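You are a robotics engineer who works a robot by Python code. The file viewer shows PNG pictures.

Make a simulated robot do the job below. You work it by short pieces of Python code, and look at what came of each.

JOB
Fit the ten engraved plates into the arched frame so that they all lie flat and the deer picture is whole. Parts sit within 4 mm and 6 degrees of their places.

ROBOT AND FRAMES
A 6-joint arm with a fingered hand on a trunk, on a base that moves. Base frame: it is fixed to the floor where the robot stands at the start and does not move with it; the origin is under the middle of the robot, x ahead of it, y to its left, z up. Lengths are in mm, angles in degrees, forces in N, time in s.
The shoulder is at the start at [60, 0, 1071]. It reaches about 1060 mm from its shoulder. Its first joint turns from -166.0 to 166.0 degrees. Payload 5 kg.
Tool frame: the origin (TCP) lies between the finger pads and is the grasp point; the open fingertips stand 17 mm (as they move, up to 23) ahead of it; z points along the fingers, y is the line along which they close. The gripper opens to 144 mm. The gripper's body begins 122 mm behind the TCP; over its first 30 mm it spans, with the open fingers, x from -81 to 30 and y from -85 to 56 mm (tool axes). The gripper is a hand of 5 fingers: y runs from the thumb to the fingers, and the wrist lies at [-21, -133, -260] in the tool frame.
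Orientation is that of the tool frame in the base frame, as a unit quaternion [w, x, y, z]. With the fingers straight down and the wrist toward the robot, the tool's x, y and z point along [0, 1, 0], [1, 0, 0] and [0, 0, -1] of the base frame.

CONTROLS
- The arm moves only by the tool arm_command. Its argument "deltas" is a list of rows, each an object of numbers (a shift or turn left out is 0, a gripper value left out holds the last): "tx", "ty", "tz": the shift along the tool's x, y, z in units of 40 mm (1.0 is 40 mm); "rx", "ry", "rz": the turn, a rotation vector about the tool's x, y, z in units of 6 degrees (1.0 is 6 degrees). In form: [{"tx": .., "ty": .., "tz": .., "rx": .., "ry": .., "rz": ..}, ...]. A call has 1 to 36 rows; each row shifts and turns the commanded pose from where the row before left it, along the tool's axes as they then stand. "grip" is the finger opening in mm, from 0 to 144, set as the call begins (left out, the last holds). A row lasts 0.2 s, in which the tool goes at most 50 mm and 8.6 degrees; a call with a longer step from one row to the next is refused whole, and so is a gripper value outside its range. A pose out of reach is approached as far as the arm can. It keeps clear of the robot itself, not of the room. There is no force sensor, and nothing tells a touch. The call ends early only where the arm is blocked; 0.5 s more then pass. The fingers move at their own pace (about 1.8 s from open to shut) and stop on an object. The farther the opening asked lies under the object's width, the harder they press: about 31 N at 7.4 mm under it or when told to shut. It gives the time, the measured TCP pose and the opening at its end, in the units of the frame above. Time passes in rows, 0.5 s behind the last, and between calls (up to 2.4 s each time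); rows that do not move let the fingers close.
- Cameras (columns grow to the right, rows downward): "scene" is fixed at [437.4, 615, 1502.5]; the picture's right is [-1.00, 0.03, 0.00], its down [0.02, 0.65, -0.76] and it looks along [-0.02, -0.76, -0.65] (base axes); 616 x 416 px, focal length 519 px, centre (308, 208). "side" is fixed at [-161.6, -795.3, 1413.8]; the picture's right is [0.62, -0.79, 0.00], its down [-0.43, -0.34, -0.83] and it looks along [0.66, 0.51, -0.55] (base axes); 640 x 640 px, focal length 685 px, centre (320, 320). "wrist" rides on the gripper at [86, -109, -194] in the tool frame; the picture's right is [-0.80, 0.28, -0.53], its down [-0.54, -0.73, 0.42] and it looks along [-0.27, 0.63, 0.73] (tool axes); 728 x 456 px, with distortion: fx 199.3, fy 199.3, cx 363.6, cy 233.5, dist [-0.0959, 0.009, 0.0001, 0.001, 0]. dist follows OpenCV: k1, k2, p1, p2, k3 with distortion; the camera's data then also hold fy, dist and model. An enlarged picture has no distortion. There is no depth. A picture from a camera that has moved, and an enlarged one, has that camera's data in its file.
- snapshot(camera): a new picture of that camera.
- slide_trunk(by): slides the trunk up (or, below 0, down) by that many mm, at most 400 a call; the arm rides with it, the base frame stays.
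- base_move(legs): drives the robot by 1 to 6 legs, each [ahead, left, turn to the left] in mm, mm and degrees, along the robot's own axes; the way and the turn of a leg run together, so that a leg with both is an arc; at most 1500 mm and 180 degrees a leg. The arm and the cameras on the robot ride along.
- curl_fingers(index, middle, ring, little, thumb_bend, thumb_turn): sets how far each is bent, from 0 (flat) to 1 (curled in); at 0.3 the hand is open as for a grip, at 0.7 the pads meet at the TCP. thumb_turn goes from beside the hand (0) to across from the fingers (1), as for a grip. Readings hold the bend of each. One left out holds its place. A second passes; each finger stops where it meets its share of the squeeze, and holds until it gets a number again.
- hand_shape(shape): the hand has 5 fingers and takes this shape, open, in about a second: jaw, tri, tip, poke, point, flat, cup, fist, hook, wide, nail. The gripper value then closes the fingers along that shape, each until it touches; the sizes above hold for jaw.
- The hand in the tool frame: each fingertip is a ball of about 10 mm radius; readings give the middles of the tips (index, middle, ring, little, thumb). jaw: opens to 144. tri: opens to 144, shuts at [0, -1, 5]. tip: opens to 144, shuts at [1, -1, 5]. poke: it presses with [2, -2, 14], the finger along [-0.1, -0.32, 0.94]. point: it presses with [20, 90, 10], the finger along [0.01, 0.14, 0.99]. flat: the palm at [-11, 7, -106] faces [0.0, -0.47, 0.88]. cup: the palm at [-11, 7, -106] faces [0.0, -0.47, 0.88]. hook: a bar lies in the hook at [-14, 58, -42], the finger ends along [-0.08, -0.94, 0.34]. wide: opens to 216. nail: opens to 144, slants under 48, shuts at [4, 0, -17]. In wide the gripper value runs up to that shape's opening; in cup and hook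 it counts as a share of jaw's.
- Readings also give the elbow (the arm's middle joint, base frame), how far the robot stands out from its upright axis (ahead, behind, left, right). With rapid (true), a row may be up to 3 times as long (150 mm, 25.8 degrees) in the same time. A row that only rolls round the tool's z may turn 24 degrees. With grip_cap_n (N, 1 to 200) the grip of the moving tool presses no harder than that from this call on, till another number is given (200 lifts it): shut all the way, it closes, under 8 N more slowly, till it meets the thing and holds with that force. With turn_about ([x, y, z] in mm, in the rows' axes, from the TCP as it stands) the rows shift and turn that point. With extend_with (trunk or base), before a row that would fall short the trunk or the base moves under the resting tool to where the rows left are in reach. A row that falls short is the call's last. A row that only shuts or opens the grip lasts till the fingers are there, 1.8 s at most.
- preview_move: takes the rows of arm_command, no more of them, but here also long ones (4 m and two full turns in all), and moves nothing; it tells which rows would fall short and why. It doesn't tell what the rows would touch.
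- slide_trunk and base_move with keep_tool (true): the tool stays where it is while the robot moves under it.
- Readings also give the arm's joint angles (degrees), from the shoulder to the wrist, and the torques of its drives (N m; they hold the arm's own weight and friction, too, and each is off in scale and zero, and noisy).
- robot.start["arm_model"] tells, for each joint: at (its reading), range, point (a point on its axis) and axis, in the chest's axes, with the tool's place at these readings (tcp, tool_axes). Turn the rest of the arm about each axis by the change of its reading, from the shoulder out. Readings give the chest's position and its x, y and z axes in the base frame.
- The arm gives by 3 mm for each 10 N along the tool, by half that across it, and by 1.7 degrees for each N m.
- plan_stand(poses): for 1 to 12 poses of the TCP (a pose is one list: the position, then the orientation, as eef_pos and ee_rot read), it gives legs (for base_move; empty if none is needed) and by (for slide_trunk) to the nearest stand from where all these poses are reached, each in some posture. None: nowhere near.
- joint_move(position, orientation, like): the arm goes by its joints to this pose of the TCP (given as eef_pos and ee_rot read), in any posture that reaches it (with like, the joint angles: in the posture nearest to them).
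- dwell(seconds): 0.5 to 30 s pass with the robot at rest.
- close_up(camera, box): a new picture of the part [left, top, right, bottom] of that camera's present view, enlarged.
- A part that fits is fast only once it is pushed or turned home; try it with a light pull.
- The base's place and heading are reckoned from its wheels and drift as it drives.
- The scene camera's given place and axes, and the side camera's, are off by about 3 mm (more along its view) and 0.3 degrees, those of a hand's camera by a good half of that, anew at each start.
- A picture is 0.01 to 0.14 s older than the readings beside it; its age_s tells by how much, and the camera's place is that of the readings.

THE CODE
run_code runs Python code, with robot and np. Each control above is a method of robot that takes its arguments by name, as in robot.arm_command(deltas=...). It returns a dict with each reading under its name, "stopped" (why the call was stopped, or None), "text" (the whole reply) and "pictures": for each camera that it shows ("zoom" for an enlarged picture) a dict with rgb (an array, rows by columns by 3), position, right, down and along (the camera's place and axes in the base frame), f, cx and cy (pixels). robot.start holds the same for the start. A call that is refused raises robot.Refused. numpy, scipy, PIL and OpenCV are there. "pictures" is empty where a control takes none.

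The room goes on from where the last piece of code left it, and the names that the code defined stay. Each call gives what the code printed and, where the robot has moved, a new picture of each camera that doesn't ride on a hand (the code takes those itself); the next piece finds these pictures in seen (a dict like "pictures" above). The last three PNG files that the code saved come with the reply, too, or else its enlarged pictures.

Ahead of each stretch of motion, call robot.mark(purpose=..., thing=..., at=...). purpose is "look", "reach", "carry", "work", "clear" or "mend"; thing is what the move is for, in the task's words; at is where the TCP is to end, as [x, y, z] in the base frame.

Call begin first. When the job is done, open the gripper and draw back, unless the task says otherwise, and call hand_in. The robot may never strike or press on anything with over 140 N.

Request:
begin()

```text
The code runs in /workdir/runs/start0.
time: 0.0
eef_pos: [-21.1, -459.4, 1004.4]
ee_rot: [0.0, 0.707, 0.707, 0.0]
width: 143.7
shape: jaw
bend: [0.3, 0.3, 0.3, 0.3, 0.3, 0.97]
fingertips: [[8.4, 81.0, 4.4], [-16.9, 81.8, 6.1], [-39.0, 82.2, 0.3], [-61.2, 80.2, -26.5], [0.1, -83.8, 2.4]]
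joint angles: [114.0, 16.1, 0.0, 98.4, 2.4, 100.8, -154.4]
joint torques: [-0.33, -23.02, -0.38, -13.49, 2.3, 2.03, 0.0]
elbow: [6.7, -123.2, 1398.8]
trunk travel left (down, up): [-480.0, 110.0]
robot x, y, heading: [-0.4, -1.7, -0.4]
stands out: [319.0, 319.0, 319.0, 549.0]
chest position: [0.1, -0.9, 1070.7]
chest axes: [[1.0, 0.0, 0.0009], [0.0, 1.0, 0.0009], [-0.0009, -0.0009, 1.0]]
at 0 s; pictures: scene, side
```

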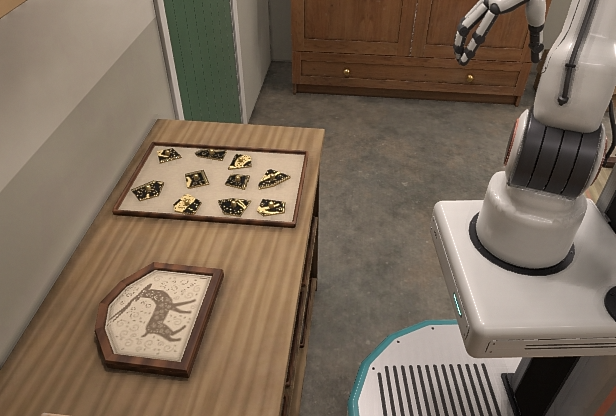

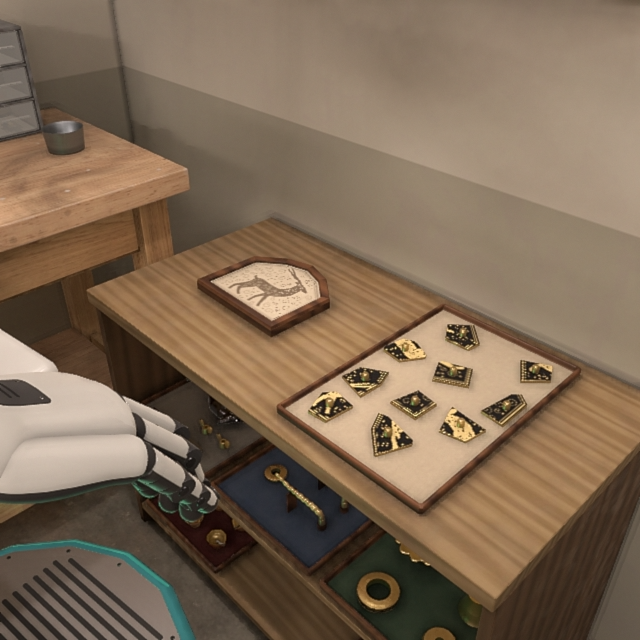

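```python
import numpy as np, cv2, json
from PIL import Image
print(robot.start.keys())
for k,v in robot.start.items():
    if k not in ('pictures','text'): print(k, v)
Z={}
def cu(cam, box, name):
    r=robot.close_up(camera=cam, box=box)
    p=r['pictures']['zoom']
    Z[name]=p
    Image.fromarray(p['rgb']).save(name+'.png')
    print(name, p['rgb'].shape, {k:v for k,v in p.items() if k!='rgb'})
    return p
cu('side',[270,290,590,520],'side_tray')
cu('side',[190,240,340,345],'side_frame')
cu('scene',[85,250,235,390],'scene_frame')
```

```text
dict_keys(['stopped', 'text', 'time', 'eef_pos', 'ee_rot', 'width', 'shape', 'bend', 'fingertips', 'joint angles', 'joint torques', 'elbow', 'trunk travel left (down, up)', 'robot x, y, heading', 'stands out', 'chest position', 'chest axes', 'pictures', 'arm_model'])
stopped None
time 0.0
eef_pos [-21.1, -459.4, 1004.4]
ee_rot [0.0, 0.707, 0.707, 0.0]
width 143.7
shape jaw
bend [0.3, 0.3, 0.3, 0.3, 0.3, 0.97]
fingertips [[8.4, 81.0, 4.4], [-16.9, 81.8, 6.1], [-39.0, 82.2, 0.3], [-61.2, 80.2, -26.5], [0.1, -83.8, 2.4]]
joint angles [114.0, 16.1, 0.0, 98.4, 2.4, 100.8, -154.4]
joint torques [-0.33, -23.02, -0.38, -13.49, 2.3, 2.03, 0.0]
elbow [6.7, -123.2, 1398.8]
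trunk travel left (down, up) [-480.0, 110.0]
robot x, y, heading [-0.4, -1.7, -0.4]
stands out [319.0, 319.0, 319.0, 549.0]
chest position [0.1, -0.9, 1070.7]
chest axes [[1.0, 0.0, 0.0009], [0.0, 1.0, 0.0009], [-0.0009, -0.0009, 1.0]]
arm_model {'at': [113.96, 16.13, 0.0, 98.4, 2.41, 100.84, -154.41], 'range': [[-164.0, 164.0], [-84.0, 118.0], [0.0, 0.0], [2.0, 147.0], [-164.0, 164.0], [-164.0, 164.0], [-172.0, 172.0]], 'point': [[60.8, 0.8, -171.4], [60.9, 1.0, 0.2], [49.0, -25.8, 102.2], [6.0, -122.8, 329.3], [-49.1, -246.9, 310.6], [-152.3, -478.9, 195.1], [-110.2, -479.0, 139.1]], 'axis': [[-0.0009, -0.0009, -1.0], [0.9138, -0.4061, -0.0004], [0.0, 0.0, 0.0], [0.9138, -0.4061, -0.0004], [-0.3699, -0.8318, -0.414], [0.5995, -0.7812, -0.1742], [0.6011, -0.0008, -0.7992]], 'slides': [False, False, False, False, False, False, False], 'tcp': [-19.2, -457.8, -65.3], 'tool_axes': [[0.0001, 1.0, -0.0009], [1.0, -0.0001, -0.0009], [-0.0009, -0.0009, -1.0]]}
side_tray (640, 640, 3) {'position': array([-161.6, -795.3, 1413.8]), 'right': array([ 0.6155, -0.7881,  0.    ]), 'down': array([-0.435 , -0.3397, -0.8339]), 'along': array([ 0.6572,  0.5132, -0.552 ]), 'f': 1370.3, 'cx': 100.0, 'cy': 150.0, 'age_s': 0.057}
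side_frame (640, 640, 3) {'position': array([-161.6, -795.3, 1413.8]), 'right': array([ 0.6155, -0.7881,  0.    ]), 'down': array([-0.435 , -0.3397, -0.8339]), 'along': array([ 0.6572,  0.5132, -0.552 ]), 'f': 2923.4, 'cx': 554.7, 'cy': 437.3, 'age_s': 0.057}
scene_frame (416, 616, 3) {'position': array([ 437.4,  615. , 1502.5]), 'right': array([-0.9995,  0.0309,  0.    ]), 'down': array([ 0.0202,  0.6524, -0.7576]), 'along': array([-0.0234, -0.7572, -0.6527]), 'f': 1542.9, 'cx': 747.8, 'cy': -124.8, 'age_s': 0.049}
at 0 s; pictures: side_tray.png, side_frame.png, scene_frame.png
```

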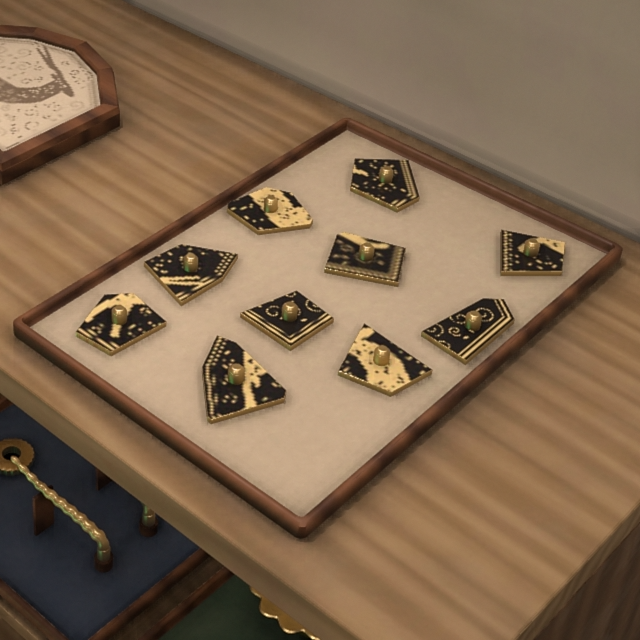

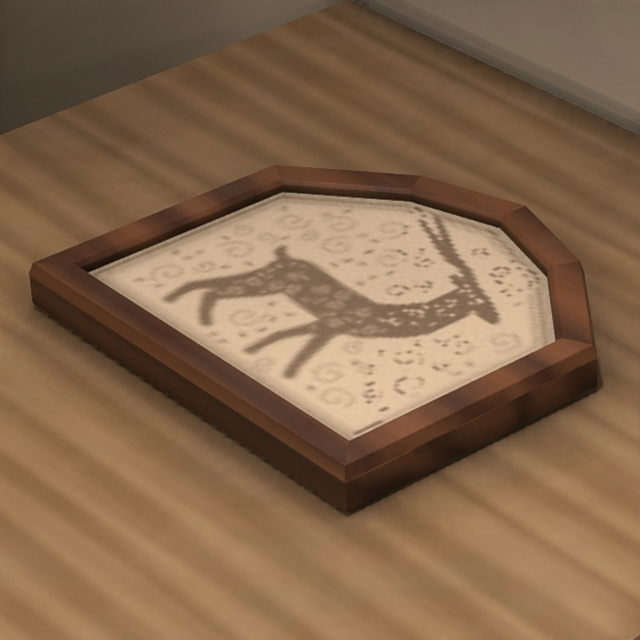

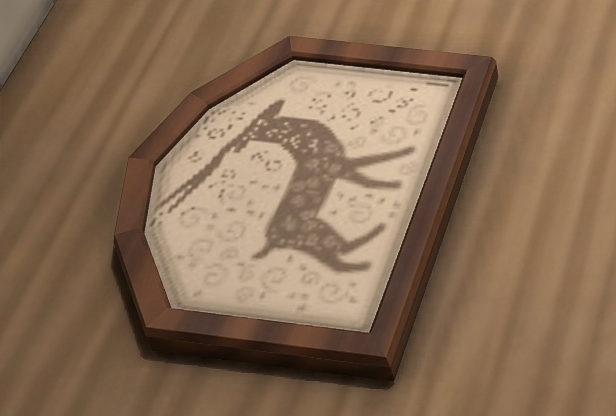

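```python
cu('scene',[105,130,315,240],'scene_tray')
cu('side',[355,380,455,480],'side_p1')
cu('scene',[200,160,302,229],'scene_p1')
```

```text
scene_tray (416, 616, 3) {'position': array([ 437.4,  615. , 1502.5]), 'right': array([-0.9995,  0.0309,  0.    ]), 'down': array([ 0.0202,  0.6524, -0.7576]), 'along': array([-0.0234, -0.7572, -0.6527]), 'f': 1523.1, 'cx': 595.5, 'cy': 275.5, 'age_s': 0.049}
side_p1 (640, 640, 3) {'position': array([-161.6, -795.3, 1413.8]), 'right': array([ 0.6155, -0.7881,  0.    ]), 'down': array([-0.435 , -0.3397, -0.8339]), 'along': array([ 0.6572,  0.5132, -0.552 ]), 'f': 4385.1, 'cx': -224.0, 'cy': -384.0, 'age_s': 0.057}
scene_p1 (416, 616, 3) {'position': array([ 437.4,  615. , 1502.5]), 'right': array([-0.9995,  0.0309,  0.    ]), 'down': array([ 0.0202,  0.6524, -0.7576]), 'along': array([-0.0234, -0.7572, -0.6527]), 'f': 3130.5, 'cx': 651.7, 'cy': 289.4, 'age_s': 0.049}
at 0 s; pictures: scene_tray.png, side_p1.png, scene_p1.png
```

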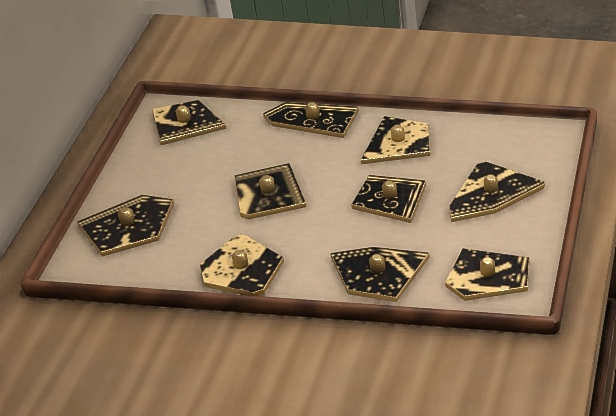

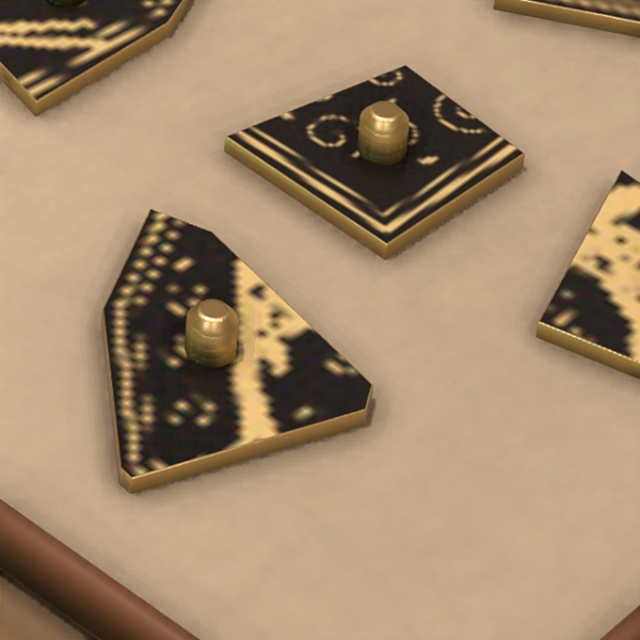

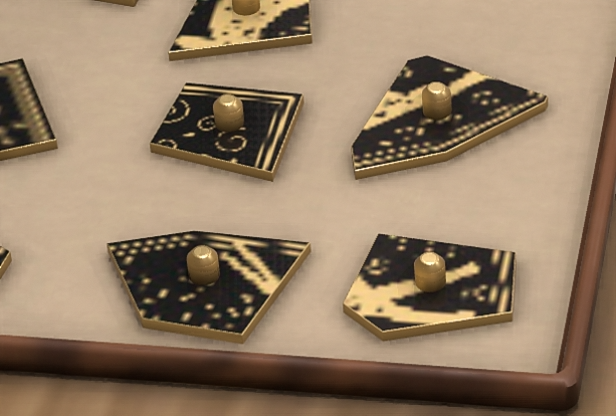

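```python
def ray(p,u,v):
    d=np.array(p['along'])+np.array(p['right'])*(u-p['cx'])/p['f']+np.array(p['down'])*(v-p['cy'])/p['f']
    return np.array(p['position'],float), d/np.linalg.norm(d)
def tri(obs):
    A=np.zeros((3,3));b=np.zeros(3);R=[]
    for p,u,v in obs:
        o,d=ray(p,u,v);M=np.eye(3)-np.outer(d,d);A+=M;b+=M@o;R.append((o,M))
    X=np.linalg.solve(A,b)
    return X,[np.linalg.norm(M@(X-o)) for o,M in R]
def onz(p,u,v,z):
    o,d=ray(p,u,v);return o+d*(z-o[2])/d[2]
def proj(p,X):
    X=np.asarray(X,float)-np.array(p['position'])
    z=X@np.array(p['along'])
    return np.stack([p['cx']+p['f']*(X@np.array(p['right']))/z,p['cy']+p['f']*(X@np.array(p['down']))/z],-1)
np.set_printoptions(precision=2,suppress=True,linewidth=150)
a=Z['side_p1'];b=Z['scene_p1']
for n,(u1,v1,u2,v2) in dict(k1=(213,307,437,86),k2=(383,109,229,98),c1=(130,478,548,98),c1b=(131,492,547,108),c2=(151,209,351,146),c3=(386,243,304,94),c4=(226,137,274,172),c5=(408,66,151,143),c6=(523,154,185,83)).items():
    print(n,*tri([(a,u1,v1),(b,u2,v2)]))
a=Z['side_frame'];b=Z['scene_frame']
for n,(u1,v1,u2,v2) in dict(i1=(88,272,371,332),i2=(351,440,465,69),o1=(346,466,493,57),o2=(34,263,387,358),o3=(276,165,146,328),o4=(594,344,290,36),b=(31,303,393,379)).items():
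    print(n,*tri([(a,u1,v1),(b,u2,v2)]))
```

```text
k1 [ 492.59 -412.79  727.77] [np.float64(1.3414933661446462), np.float64(1.3414933661443906)]
k2 [ 577.02 -406.7   727.98] [np.float64(1.542378775551585), np.float64(1.542378775551652)]
c1 [ 447.34 -421.31  714.1 ] [np.float64(1.3517475873286788), np.float64(1.35174758732865)]
c1b [ 448.   -421.25  709.08] [np.float64(1.1824383839957953), np.float64(1.1824383839956065)]
c2 [ 523.7  -378.69  720.95] [np.float64(5.250748598642827), np.float64(5.250748598642802)]
c3 [ 548.63 -425.83  715.08] [np.float64(1.3119315314683828), np.float64(1.3119315314685018)]
c4 [ 557.98 -374.54  714.85] [np.float64(1.3051858015158277), np.float64(1.3051858015157565)]
c5 [ 609.26 -395.29  714.61] [np.float64(1.3117157743935899), np.float64(1.311715774393561)]
c6 [ 598.28 -434.93  714.58] [np.float64(1.8607125976313592), np.float64(1.8607125976311867)]
i1 [638.63 106.69 722.07] [np.float64(0.516472827771128), np.float64(0.5164728277709921)]
i2 [603.94 -89.47 726.95] [np.float64(2.0245934488151303), np.float64(2.0245934488151716)]
o1 [ 586.96 -100.73  726.68] [np.float64(1.1888355679744345), np.float64(1.1888355679742757)]
o2 [625.1  127.18 726.39] [np.float64(1.3759045889736723), np.float64(1.3759045889733936)]
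o3 [766.34 103.54 726.49] [np.float64(1.3075768828910566), np.float64(1.3075768828909)]
o4 [ 728.   -123.99  727.17] [np.float64(1.164401345767472), np.float64(1.1644013457674385)]
b [623.44 128.73 705.71] [np.float64(2.7602408123635804), np.float64(2.760240812363682)]
at 0 s; pictures: none, as the robot has not moved
```

```python
def cuq(cam, box):
    return robot.close_up(camera=cam, box=[int(round(x)) for x in box])['pictures']['zoom']
S0=robot.start['pictures']
t=Z['side_tray']
kn=[(119,312),(190,257),(271,201),(386,171),(367,248),(290,307),(236,369),(382,352),(474,316),(532,243)]
K=[onz(t,u,v,728) for u,v in kn]
print(np.array(K))
PZ=[]
for k in K:
    c=k.copy();c[2]=716
    u,v=proj(S0['side'],c); a=cuq('side',[u-45,v-45,u+45,v+45])
    u,v=proj(S0['scene'],c); b=cuq('scene',[u-37,v-25,u+37,v+25])
    PZ.append((a,b))
def ortho(p,c,z,half,res):
    # image: up = +x, left = +y
    n=int(2*half*res)
    g=(np.arange(n)+0.5)/res-half
    X=c[0]-g[:,None]+0*g[None,:];Y=c[1]-g[None,:]+0*g[:,None]
    uv=proj(p,np.stack([X,Y,0*X+z],-1)).astype(np.float32)
    return cv2.remap(p['rgb'],uv[...,0]-0.5,uv[...,1]-0.5,cv2.INTER_CUBIC)
for j,name in enumerate(['o_side','o_scene']):
    ims=[ortho(PZ[i][j],K[i],714.6,55,3.5) for i in range(10)]
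    for i,im in enumerate(ims): cv2.putText(im,str(i),(5,25),0,0.9,(255,0,0),2)
    ims+= [np.zeros_like(ims[0])]*2
    Image.fromarray(np.vstack([np.hstack(ims[r*4:r*4+4]) for r in range(3)])).save(name+'.png')
fc=np.array([700,0,721.])
FS=cuq('side',[205,248,325,335]); FC=cuq('scene',[98,265,222,370])
Image.fromarray(np.hstack([ortho(FS,fc,721,135,3),ortho(FC,fc,721,135,3)])).save('o_frame.png')
```

```text
[[ 485.96 -308.17  728.  ]
 [ 575.92 -311.98  728.  ]
 [ 682.74 -322.2   728.  ]
 [ 784.32 -378.19  728.  ]
 [ 674.87 -419.29  728.  ]
 [ 572.03 -408.73  728.  ]
 [ 487.66 -414.32  728.  ]
 [ 569.74 -489.51  728.  ]
 [ 649.67 -525.45  728.  ]
 [ 764.36 -522.95  728.  ]]
at 0 s; pictures: o_side.png, o_scene.png, o_frame.png
```

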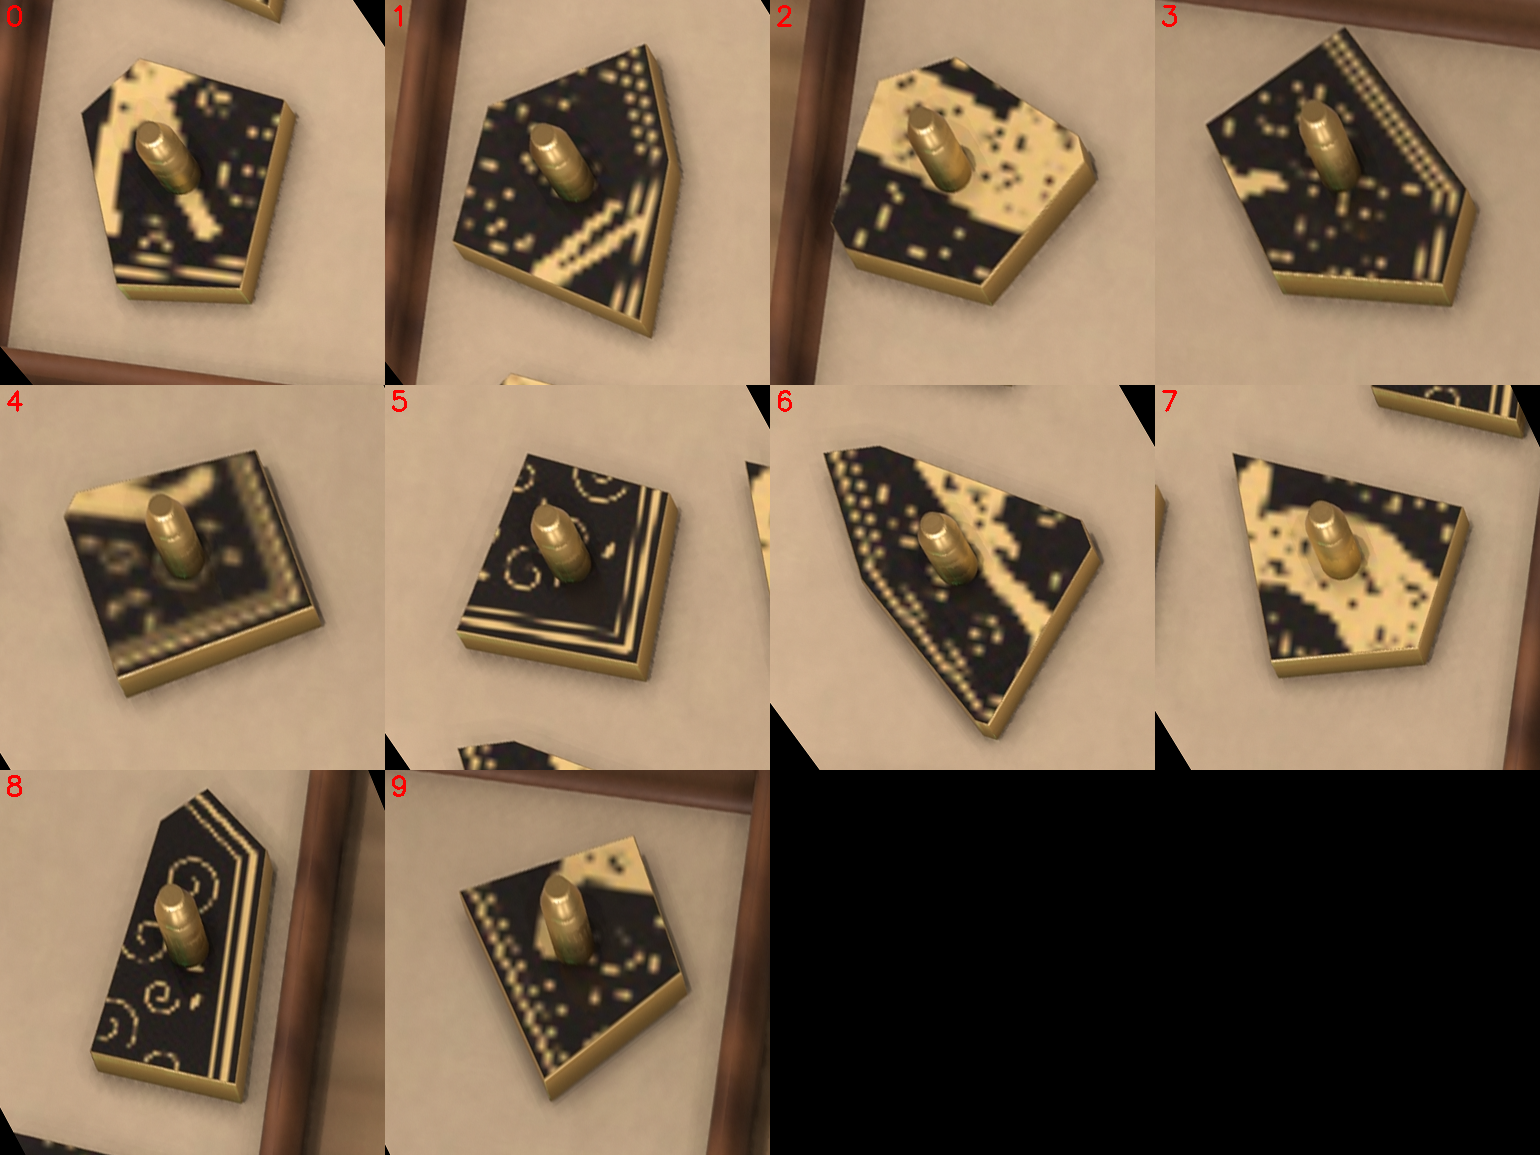

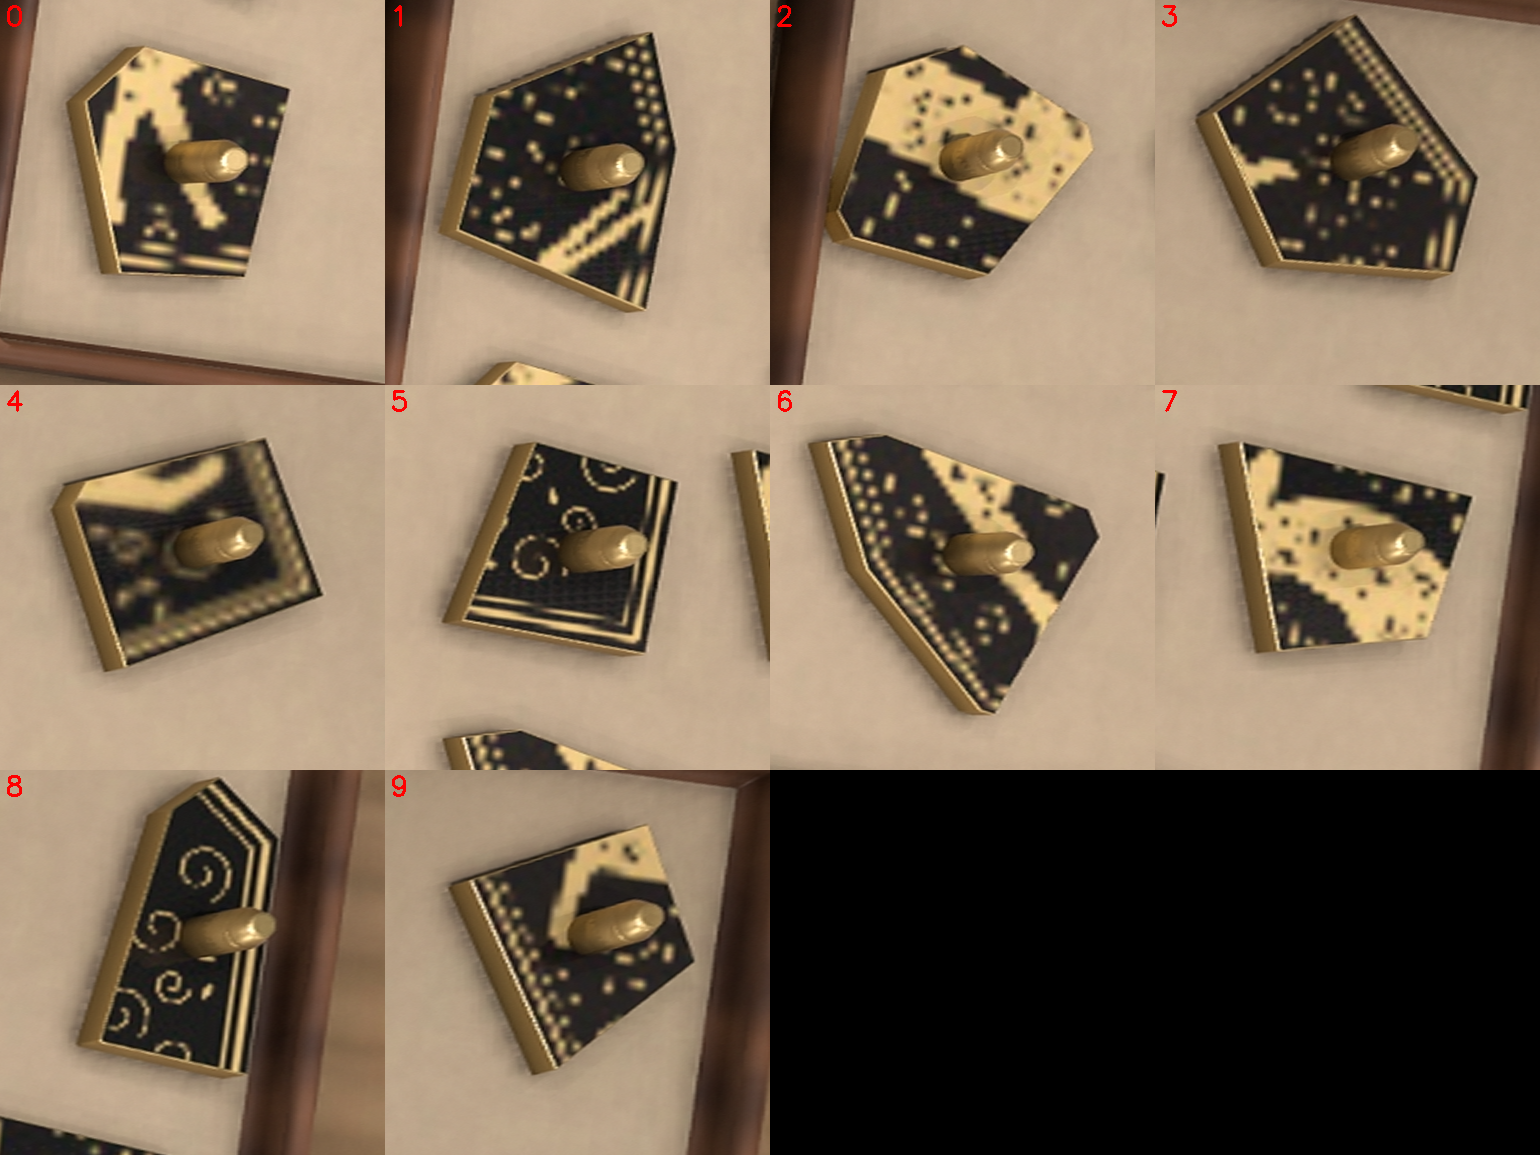

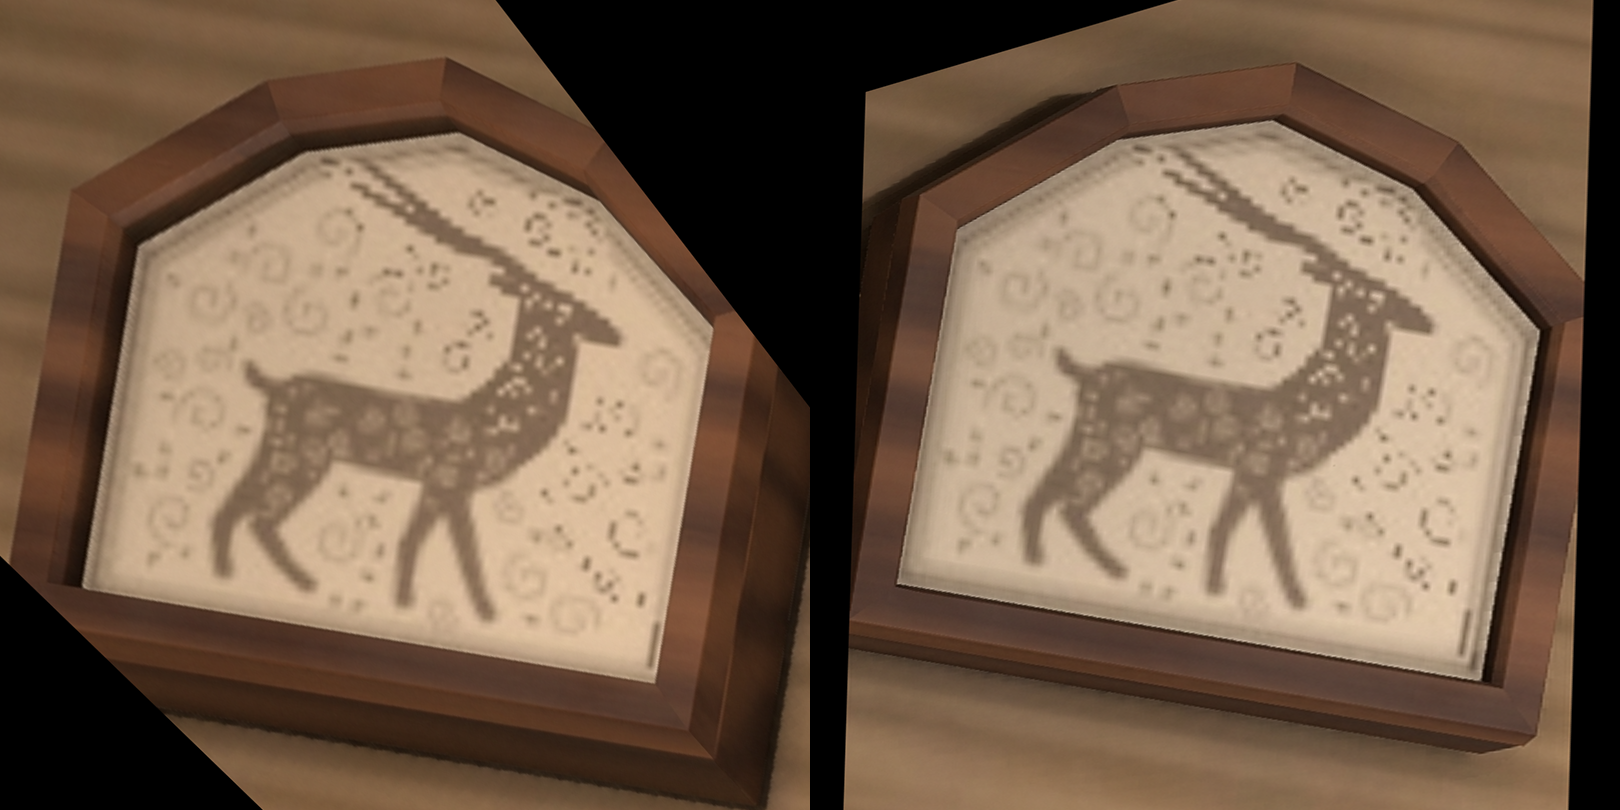

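```python
polys_px=[[(137,58),(284,101),(241,288),(117,283),(82,113)],
[(646,44),(668,159),(640,320),(454,241),(488,107)],
[(954,57),(1078,135),(1083,161),(980,285),(845,248),(832,222),(879,80)],
[(1345,27),(1465,187),(1442,283),(1274,272),(1206,125)],
[(255,450),(311,606),(118,678),(65,517),(76,493)],
[(528,453),(669,493),(638,663),(457,630)],
[(824,453),(880,446),(1081,520),(1091,547),(986,724),(861,578)],
[(1233,453),(1463,507),(1419,648),(1272,660)],
[(207,789),(265,851),(236,1083),(91,1051),(161,821)],
[(633,836),(681,972),(545,1078),(460,891)]]
P0=[]
for i,pp in enumerate(polys_px):
    pp=np.array(pp,float)-[385*(i%4),385*(i//4)]
    P0.append(np.stack([K[i][0]-(pp[:,1]/3.5-55),K[i][1]-(pp[:,0]/3.5-55)],-1))
def samp(p,XY,z):
    XY=np.asarray(XY,float)
    uv=proj(p,np.concatenate([XY,np.full(XY.shape[:-1]+(1,),z)],-1)).astype(np.float32)
    return cv2.remap(p['rgb'].astype(np.float32),uv[...,0]-0.5,uv[...,1]-0.5,cv2.INTER_LINEAR)
# offset scene vs side per plate via ECC
from scipy import optimize, ndimage
def grid(c,half,res):
    n=int(2*half*res);g=(np.arange(n)+0.5)/res-half
    return np.stack([c[0]-g[:,None]+0*g[None,:],c[1]-g[None,:]+0*g[:,None]],-1)
def topx(XY,c,half,res):
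    XY=np.asarray(XY);return np.stack([(c[1]-XY[...,1]+half)*res,(c[0]-XY[...,0]+half)*res],-1)
OFF=[]
for i in range(10):
    G=grid(K[i],55,5)
    m=np.zeros(G.shape[:2],np.uint8);cv2.fillPoly(m,[np.int32(topx(P0[i],K[i],55,5))],1);m=cv2.erode(m,np.ones((7,7)))>0
    m&=np.linalg.norm(G-K[i][:2]-[4,-2],axis=-1)>20
    A=samp(PZ[i][0],G,714.6).mean(-1)[m]
    def f(d): return -np.corrcoef(A,samp(PZ[i][1],G+d,714.6).mean(-1)[m])[0,1]
    r=optimize.minimize(f,[3.2,-2],method='Nelder-Mead',options=dict(initial_simplex=[[3.2,-2],[3.7,-2],[3.2,-1.5]],xatol=0.01))
    OFF.append(r.x);print(i,r.x,r.fun)
def area(P): return 0.5*abs(np.sum(P[:,0]*np.roll(P[:,1],-1)-P[:,1]*np.roll(P[:,0],-1)))
print([round(area(p)) for p in P0],sum(area(p) for p in P0))
for i,p in enumerate(P0): print(i,np.linalg.norm(np.roll(p,-1,0)-p,axis=1))
```

```text
0 [ 3.23 -1.43] -0.993337901294775
1 [ 3.27 -1.92] -0.9946014581420567
2 [ 3.3 -2.4] -0.9880411405260738
3 [ 3.36 -3.2 ] -0.9719950323905723
4 [ 3.2  -2.94] -0.9784277944482344
5 [ 3.01 -2.47] -0.9876245204531333
6 [ 3.   -1.93] -0.9967386880375264
7 [ 2.89 -2.74] -0.9948566462559255
8 [ 3.03 -3.43] -0.9778417753986199
9 [ 3.15 -3.84] -0.9871489195859879
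[2801, 3167, 3030, 3438, 2943, 2432, 3232, 2682, 2665, 2474] 28864.24489795923
0 [43.76 54.82 35.46 49.59 22.22]
1 [33.45 46.69 57.74 39.5  48.6 ]
2 [41.85  7.56 46.06 39.99  8.31 42.74 22.41]
3 [57.14 28.2  48.1  46.28 48.59]
4 [47.36 58.86 48.43  7.54 52.6 ]
5 [41.88 49.37 52.57 54.49]
6 [16.12 61.2   8.23 58.8  54.91 37.25]
7 [67.5  42.2  42.14 60.18]
8 [24.26 66.8  42.43 68.69 16.01]
9 [41.21 49.27 58.69 51.87]
at 0 s; pictures: none, as the robot has not moved
```

```python
FS=cuq('side',[200,240,335,340])
res=2
GF=grid(fc,135,res)
U=samp(FS,GF,721).mean(-1)
fpoly_px=np.array([(83,588),(139,246),(307,152),(457,132),(596,196),(716,328),(655,690)],float)
FP=np.stack([fc[0]-(fpoly_px[:,1]/3-135),fc[1]-(fpoly_px[:,0]/3-135)],-1)
print(FP,area(FP),np.linalg.norm(np.roll(FP,-1,0)-FP,axis=1))
mF=np.zeros(U.shape,np.uint8);cv2.fillPoly(mF,[np.int32(topx(FP,fc,135,res))],1)
Ui=np.where(mF>0,U[mF>0].max()-U,0).astype(np.float32)
def R2(a):
    a=np.radians(a);return np.array([[np.cos(a),-np.sin(a)],[np.sin(a),np.cos(a)]])
def cen(P):
    x,y=P.T;xn,yn=np.roll(x,-1),np.roll(y,-1);c=x*yn-xn*y
    return np.array([((x+xn)*c).sum(),((y+yn)*c).sum()])/(3*c.sum())
C0=[cen(p) for p in P0]
print(np.array(C0)-np.array(K)[:,:2])
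def tex(i,XY):
    # plate texture at world XY (side cam frame), knob hidden areas blended
    a=samp(PZ[i][0],XY,714.6);b=samp(PZ[i][1],XY+OFF[i],714.6)
    d=XY-K[i][:2]
    def hid(cam):
        v=K[i][:2]-np.array(cam['position'][:2]);v=v/(cam['position'][2]-714.6)*14
        t=np.clip((d@v)/(v@v),0,1);return np.linalg.norm(d-t[...,None]*v,axis=-1)<7.5
    ha,hb=hid(PZ[i][0]),hid(PZ[i][1])
    out=np.where(ha[...,None],b,a)
    return out,~(ha&hb)
best=[]
for i in range(10):
    g=grid([0,0],50,res);rs=[]
    for a in range(0,360,2):
        XY=g@R2(-a).T+C0[i]
        T,ok=tex(i,XY);T=cv2.GaussianBlur(T.mean(-1),(0,0),1.2)
        m=np.zeros(T.shape,np.uint8);cv2.fillPoly(m,[np.int32(topx((P0[i]-C0[i])@R2(a).T,[0,0],50,res))],1);m=cv2.erode(m,np.ones((5,5)))&ok
        m=m.astype(np.float32);n=m.sum();T=(T-(T*m).sum()/n)*m
        cc=lambda I,k:cv2.matchTemplate(I.astype(np.float32),k.astype(np.float32),cv2.TM_CCORR)
        s1=cc(Ui,m);s2=cc(Ui*Ui,m);ins=cc(mF,m)/n
        sc=cc(Ui,T)/np.sqrt(np.maximum(s2-s1*s1/n,1)*(T*T).sum());sc[ins<0.985]=-1
        r,c=np.unravel_index(sc.argmax(),sc.shape)
        rs.append((sc.max(),a,fc[0]-((r+100)/res-135),fc[1]-((c+100)/res-135)))
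    rs.sort(reverse=True);best.append(rs[0]);print(i,np.array(rs[:3]).ravel(),[np.round(x,2) for x in rs if abs((x[1]-rs[0][1]+180)%360-180)>15][0])
def render(T,res=4,name='asm.png'):
    G=grid(fc,125,res);im=samp(FS,G,721);im0=im.copy()
    for i,(a,x,y) in enumerate(T):
        XY=(G-[x,y])@R2(-a).T+C0[i]
        t,ok=tex(i,XY)
        m=np.zeros(G.shape[:2],np.uint8);cv2.fillPoly(m,[np.int32(16*(topx((P0[i]-C0[i])@R2(a).T+[x,y],fc,125,res)-.5))],1,shift=4)
        im[m>0]=t[m>0]
    im=im.clip(0,255).astype(np.uint8)
    for i,(a,x,y) in enumerate(T): cv2.putText(im,str(i),tuple(np.int32(topx([x,y],fc,125,res))+[-8,8]),0,0.9,(255,0,0),2)
    Image.fromarray(im).save(name)
render([b[1:] for b in best])
```

```text
[[ 639.    107.33]
 [ 753.     88.67]
 [ 784.33   32.67]
 [ 791.    -17.33]
 [ 769.67  -63.67]
 [ 725.67 -103.67]
 [ 605.    -83.33]] 29359.666666666664 [115.52  64.17  50.44  51.01  59.46 122.37 193.67]
[[5.25 3.54]
 [3.04 1.06]
 [5.92 3.37]
 [5.87 2.19]
 [5.25 2.4 ]
 [4.23 1.89]
 [4.   1.6 ]
 [5.   1.65]
 [4.26 1.18]
 [4.86 0.81]]
0 [  0.87 352.   648.5  -22.     0.86 354.   648.5  -22.     0.86 350.   648.5  -22.  ] [  0.64 194.   691.    65.  ]
1 [  0.79 108.   759.    18.5    0.79 106.   759.5   18.5    0.78 110.   759.    19.  ] [  0.61 180.   667.5  -41.  ]
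2 [  0.94 198.   700.    13.5    0.93 200.   700.    13.5    0.93 196.   700.    13.5 ] [  0.76  66.   689.   -37.  ]
3 [  0.76 134.   723.    67.5    0.75 136.   722.    67.5    0.75 132.   723.5   67.  ] [  0.59 118.   727.    62.  ]
4 [  0.84 240.   663.    77.5    0.84 238.   662.    77.5    0.83 236.   664.    77.  ] [  0.68 224.   670.    74.5 ]
5 [  0.57  70.   730.5  -19.5    0.57  58.   727.5  -20.     0.56  72.   730.5  -19.  ] [  0.55  54.   727.5  -18.5 ]
6 [  0.85 204.   751.5  -42.     0.85 206.   751.5  -42.     0.81 208.   752.   -41.5 ] [  0.61  28.   753.5   -1.5 ]
7 [  0.9  266.   701.   -41.5    0.9  264.   701.   -41.5    0.89 268.   701.   -41.5 ] [  0.74  18.   693.5    4.  ]
8 [  0.68 178.   678.5   82.5    0.67 128.   750.    53.5    0.66 126.   750.5   53.  ] [  0.67 128.   750.    53.5 ]
9 [  0.85  56.   648.5   29.     0.82  54.   648.5   29.     0.82  52.   647.5   29.5 ] [  0.73 256.   706.    60.5 ]
at 0 s; pictures: asm.png
```

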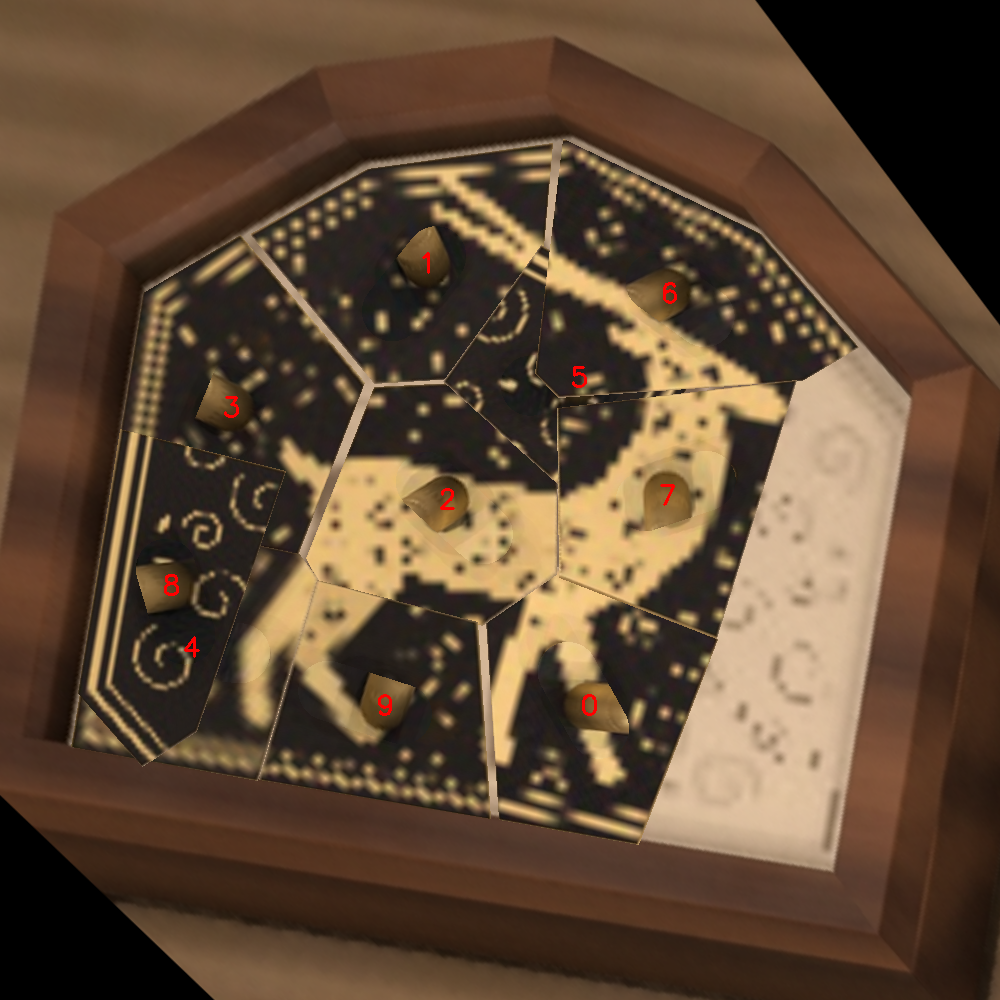

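```python
w=robot.snapshot(camera='wrist')['pictures']['wrist']
print({k:v for k,v in w.items() if k!='rgb'})
Image.fromarray(w['rgb']).save('wrist0.png')
cu('side',[110,400,240,530],'side_hand')
c=np.r_[C0[6],721]
u,v=proj(S0['side'],c); a=cuq('side',[u-12,v-12,u+12,v+12]);print(a['f'],a['rgb'].shape)
u,v=proj(S0['scene'],np.r_[C0[0]+OFF[0],721]); b=cuq('scene',[u-12,v-8,u+12,v+8]);print(b['f'],b['rgb'].shape)
im=np.zeros((640,1256,3),np.uint8);im[:,:640]=a['rgb'];im[:416,640:]=b['rgb']
Image.fromarray(im).save('knob.png')
```

```text
{'position': array([-129.6, -372.8, 1198.1]), 'right': array([ 0.28, -0.8 ,  0.53]), 'down': array([-0.73, -0.54, -0.42]), 'along': array([ 0.63, -0.27, -0.73]), 'f': 199.3, 'cx': 363.6, 'cy': 233.5, 'fy': 199.3, 'dist': array([-0.1 ,  0.01,  0.  ,  0.  ,  0.  ]), 'model': 'radial', 'age_s': 0.049}
side_hand (640, 640, 3) {'position': array([-161.6, -795.3, 1413.8]), 'right': array([ 0.62, -0.79,  0.  ]), 'down': array([-0.43, -0.34, -0.83]), 'along': array([ 0.66,  0.51, -0.55]), 'f': 3373.1, 'cx': 1033.8, 'cy': -393.8, 'age_s': 0.057}
10962.6 (640, 640, 3)
8307.7 (416, 616, 3)
at 0 s; pictures: wrist0.png, side_hand.png, knob.png
```

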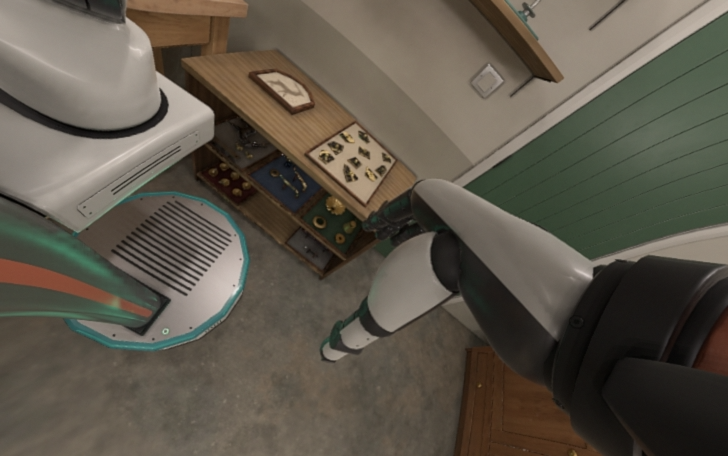

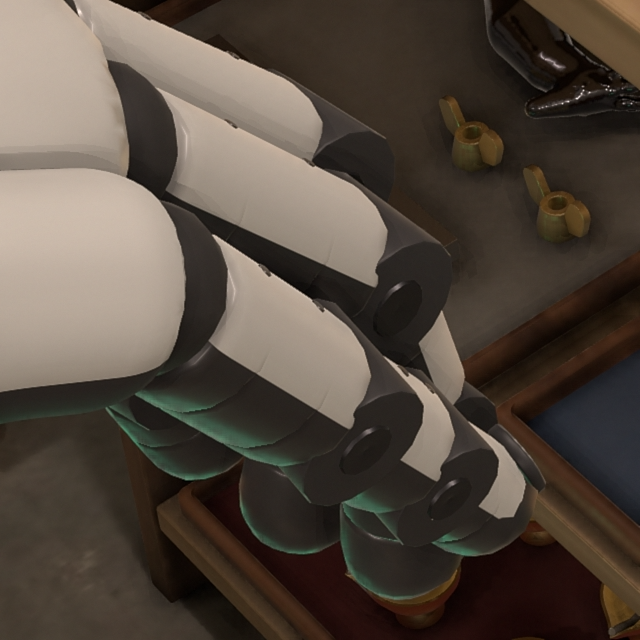

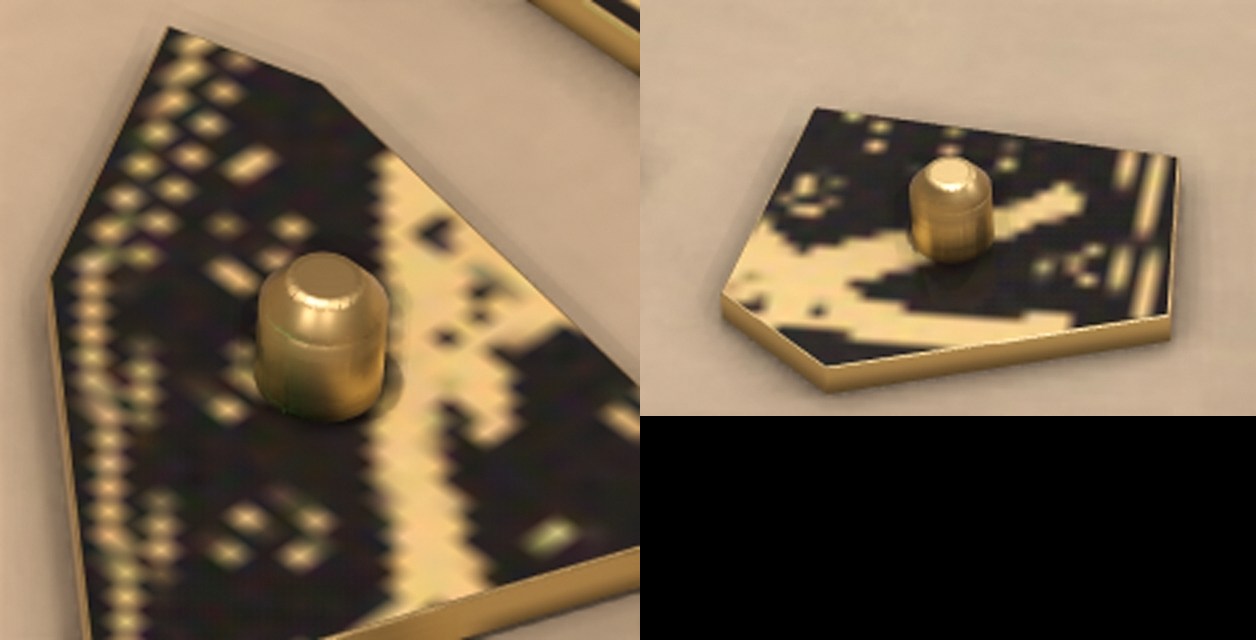

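```python
FZ=[]
for q in FP:
    u,v=proj(S0['side'],np.r_[q,722]); a=cuq('side',[u-20,v-20,u+20,v+20])
    u,v=proj(S0['scene'],np.r_[q+[3.3,-1],722]); b=cuq('scene',[u-22,v-15,u+22,v+15])
    FZ.append((a,b))
A=[cv2.resize(a['rgb'],(400,400),interpolation=cv2.INTER_AREA) for a,b in FZ]+[np.zeros((400,400,3),np.uint8)]
g=lambda im:(255*(im/255.)**0.6).astype(np.uint8)
Image.fromarray(g(np.vstack([np.hstack(A[:4]),np.hstack(A[4:])]))).save('fz_side.png')
B=[b['rgb'][8:408,108:508] for a,b in FZ]+[np.zeros((400,400,3),np.uint8)]
Image.fromarray(g(np.vstack([np.hstack(B[:4]),np.hstack(B[4:])]))).save('fz_scene.png')
```

```text
at 0 s; pictures: fz_side.png, fz_scene.png
```

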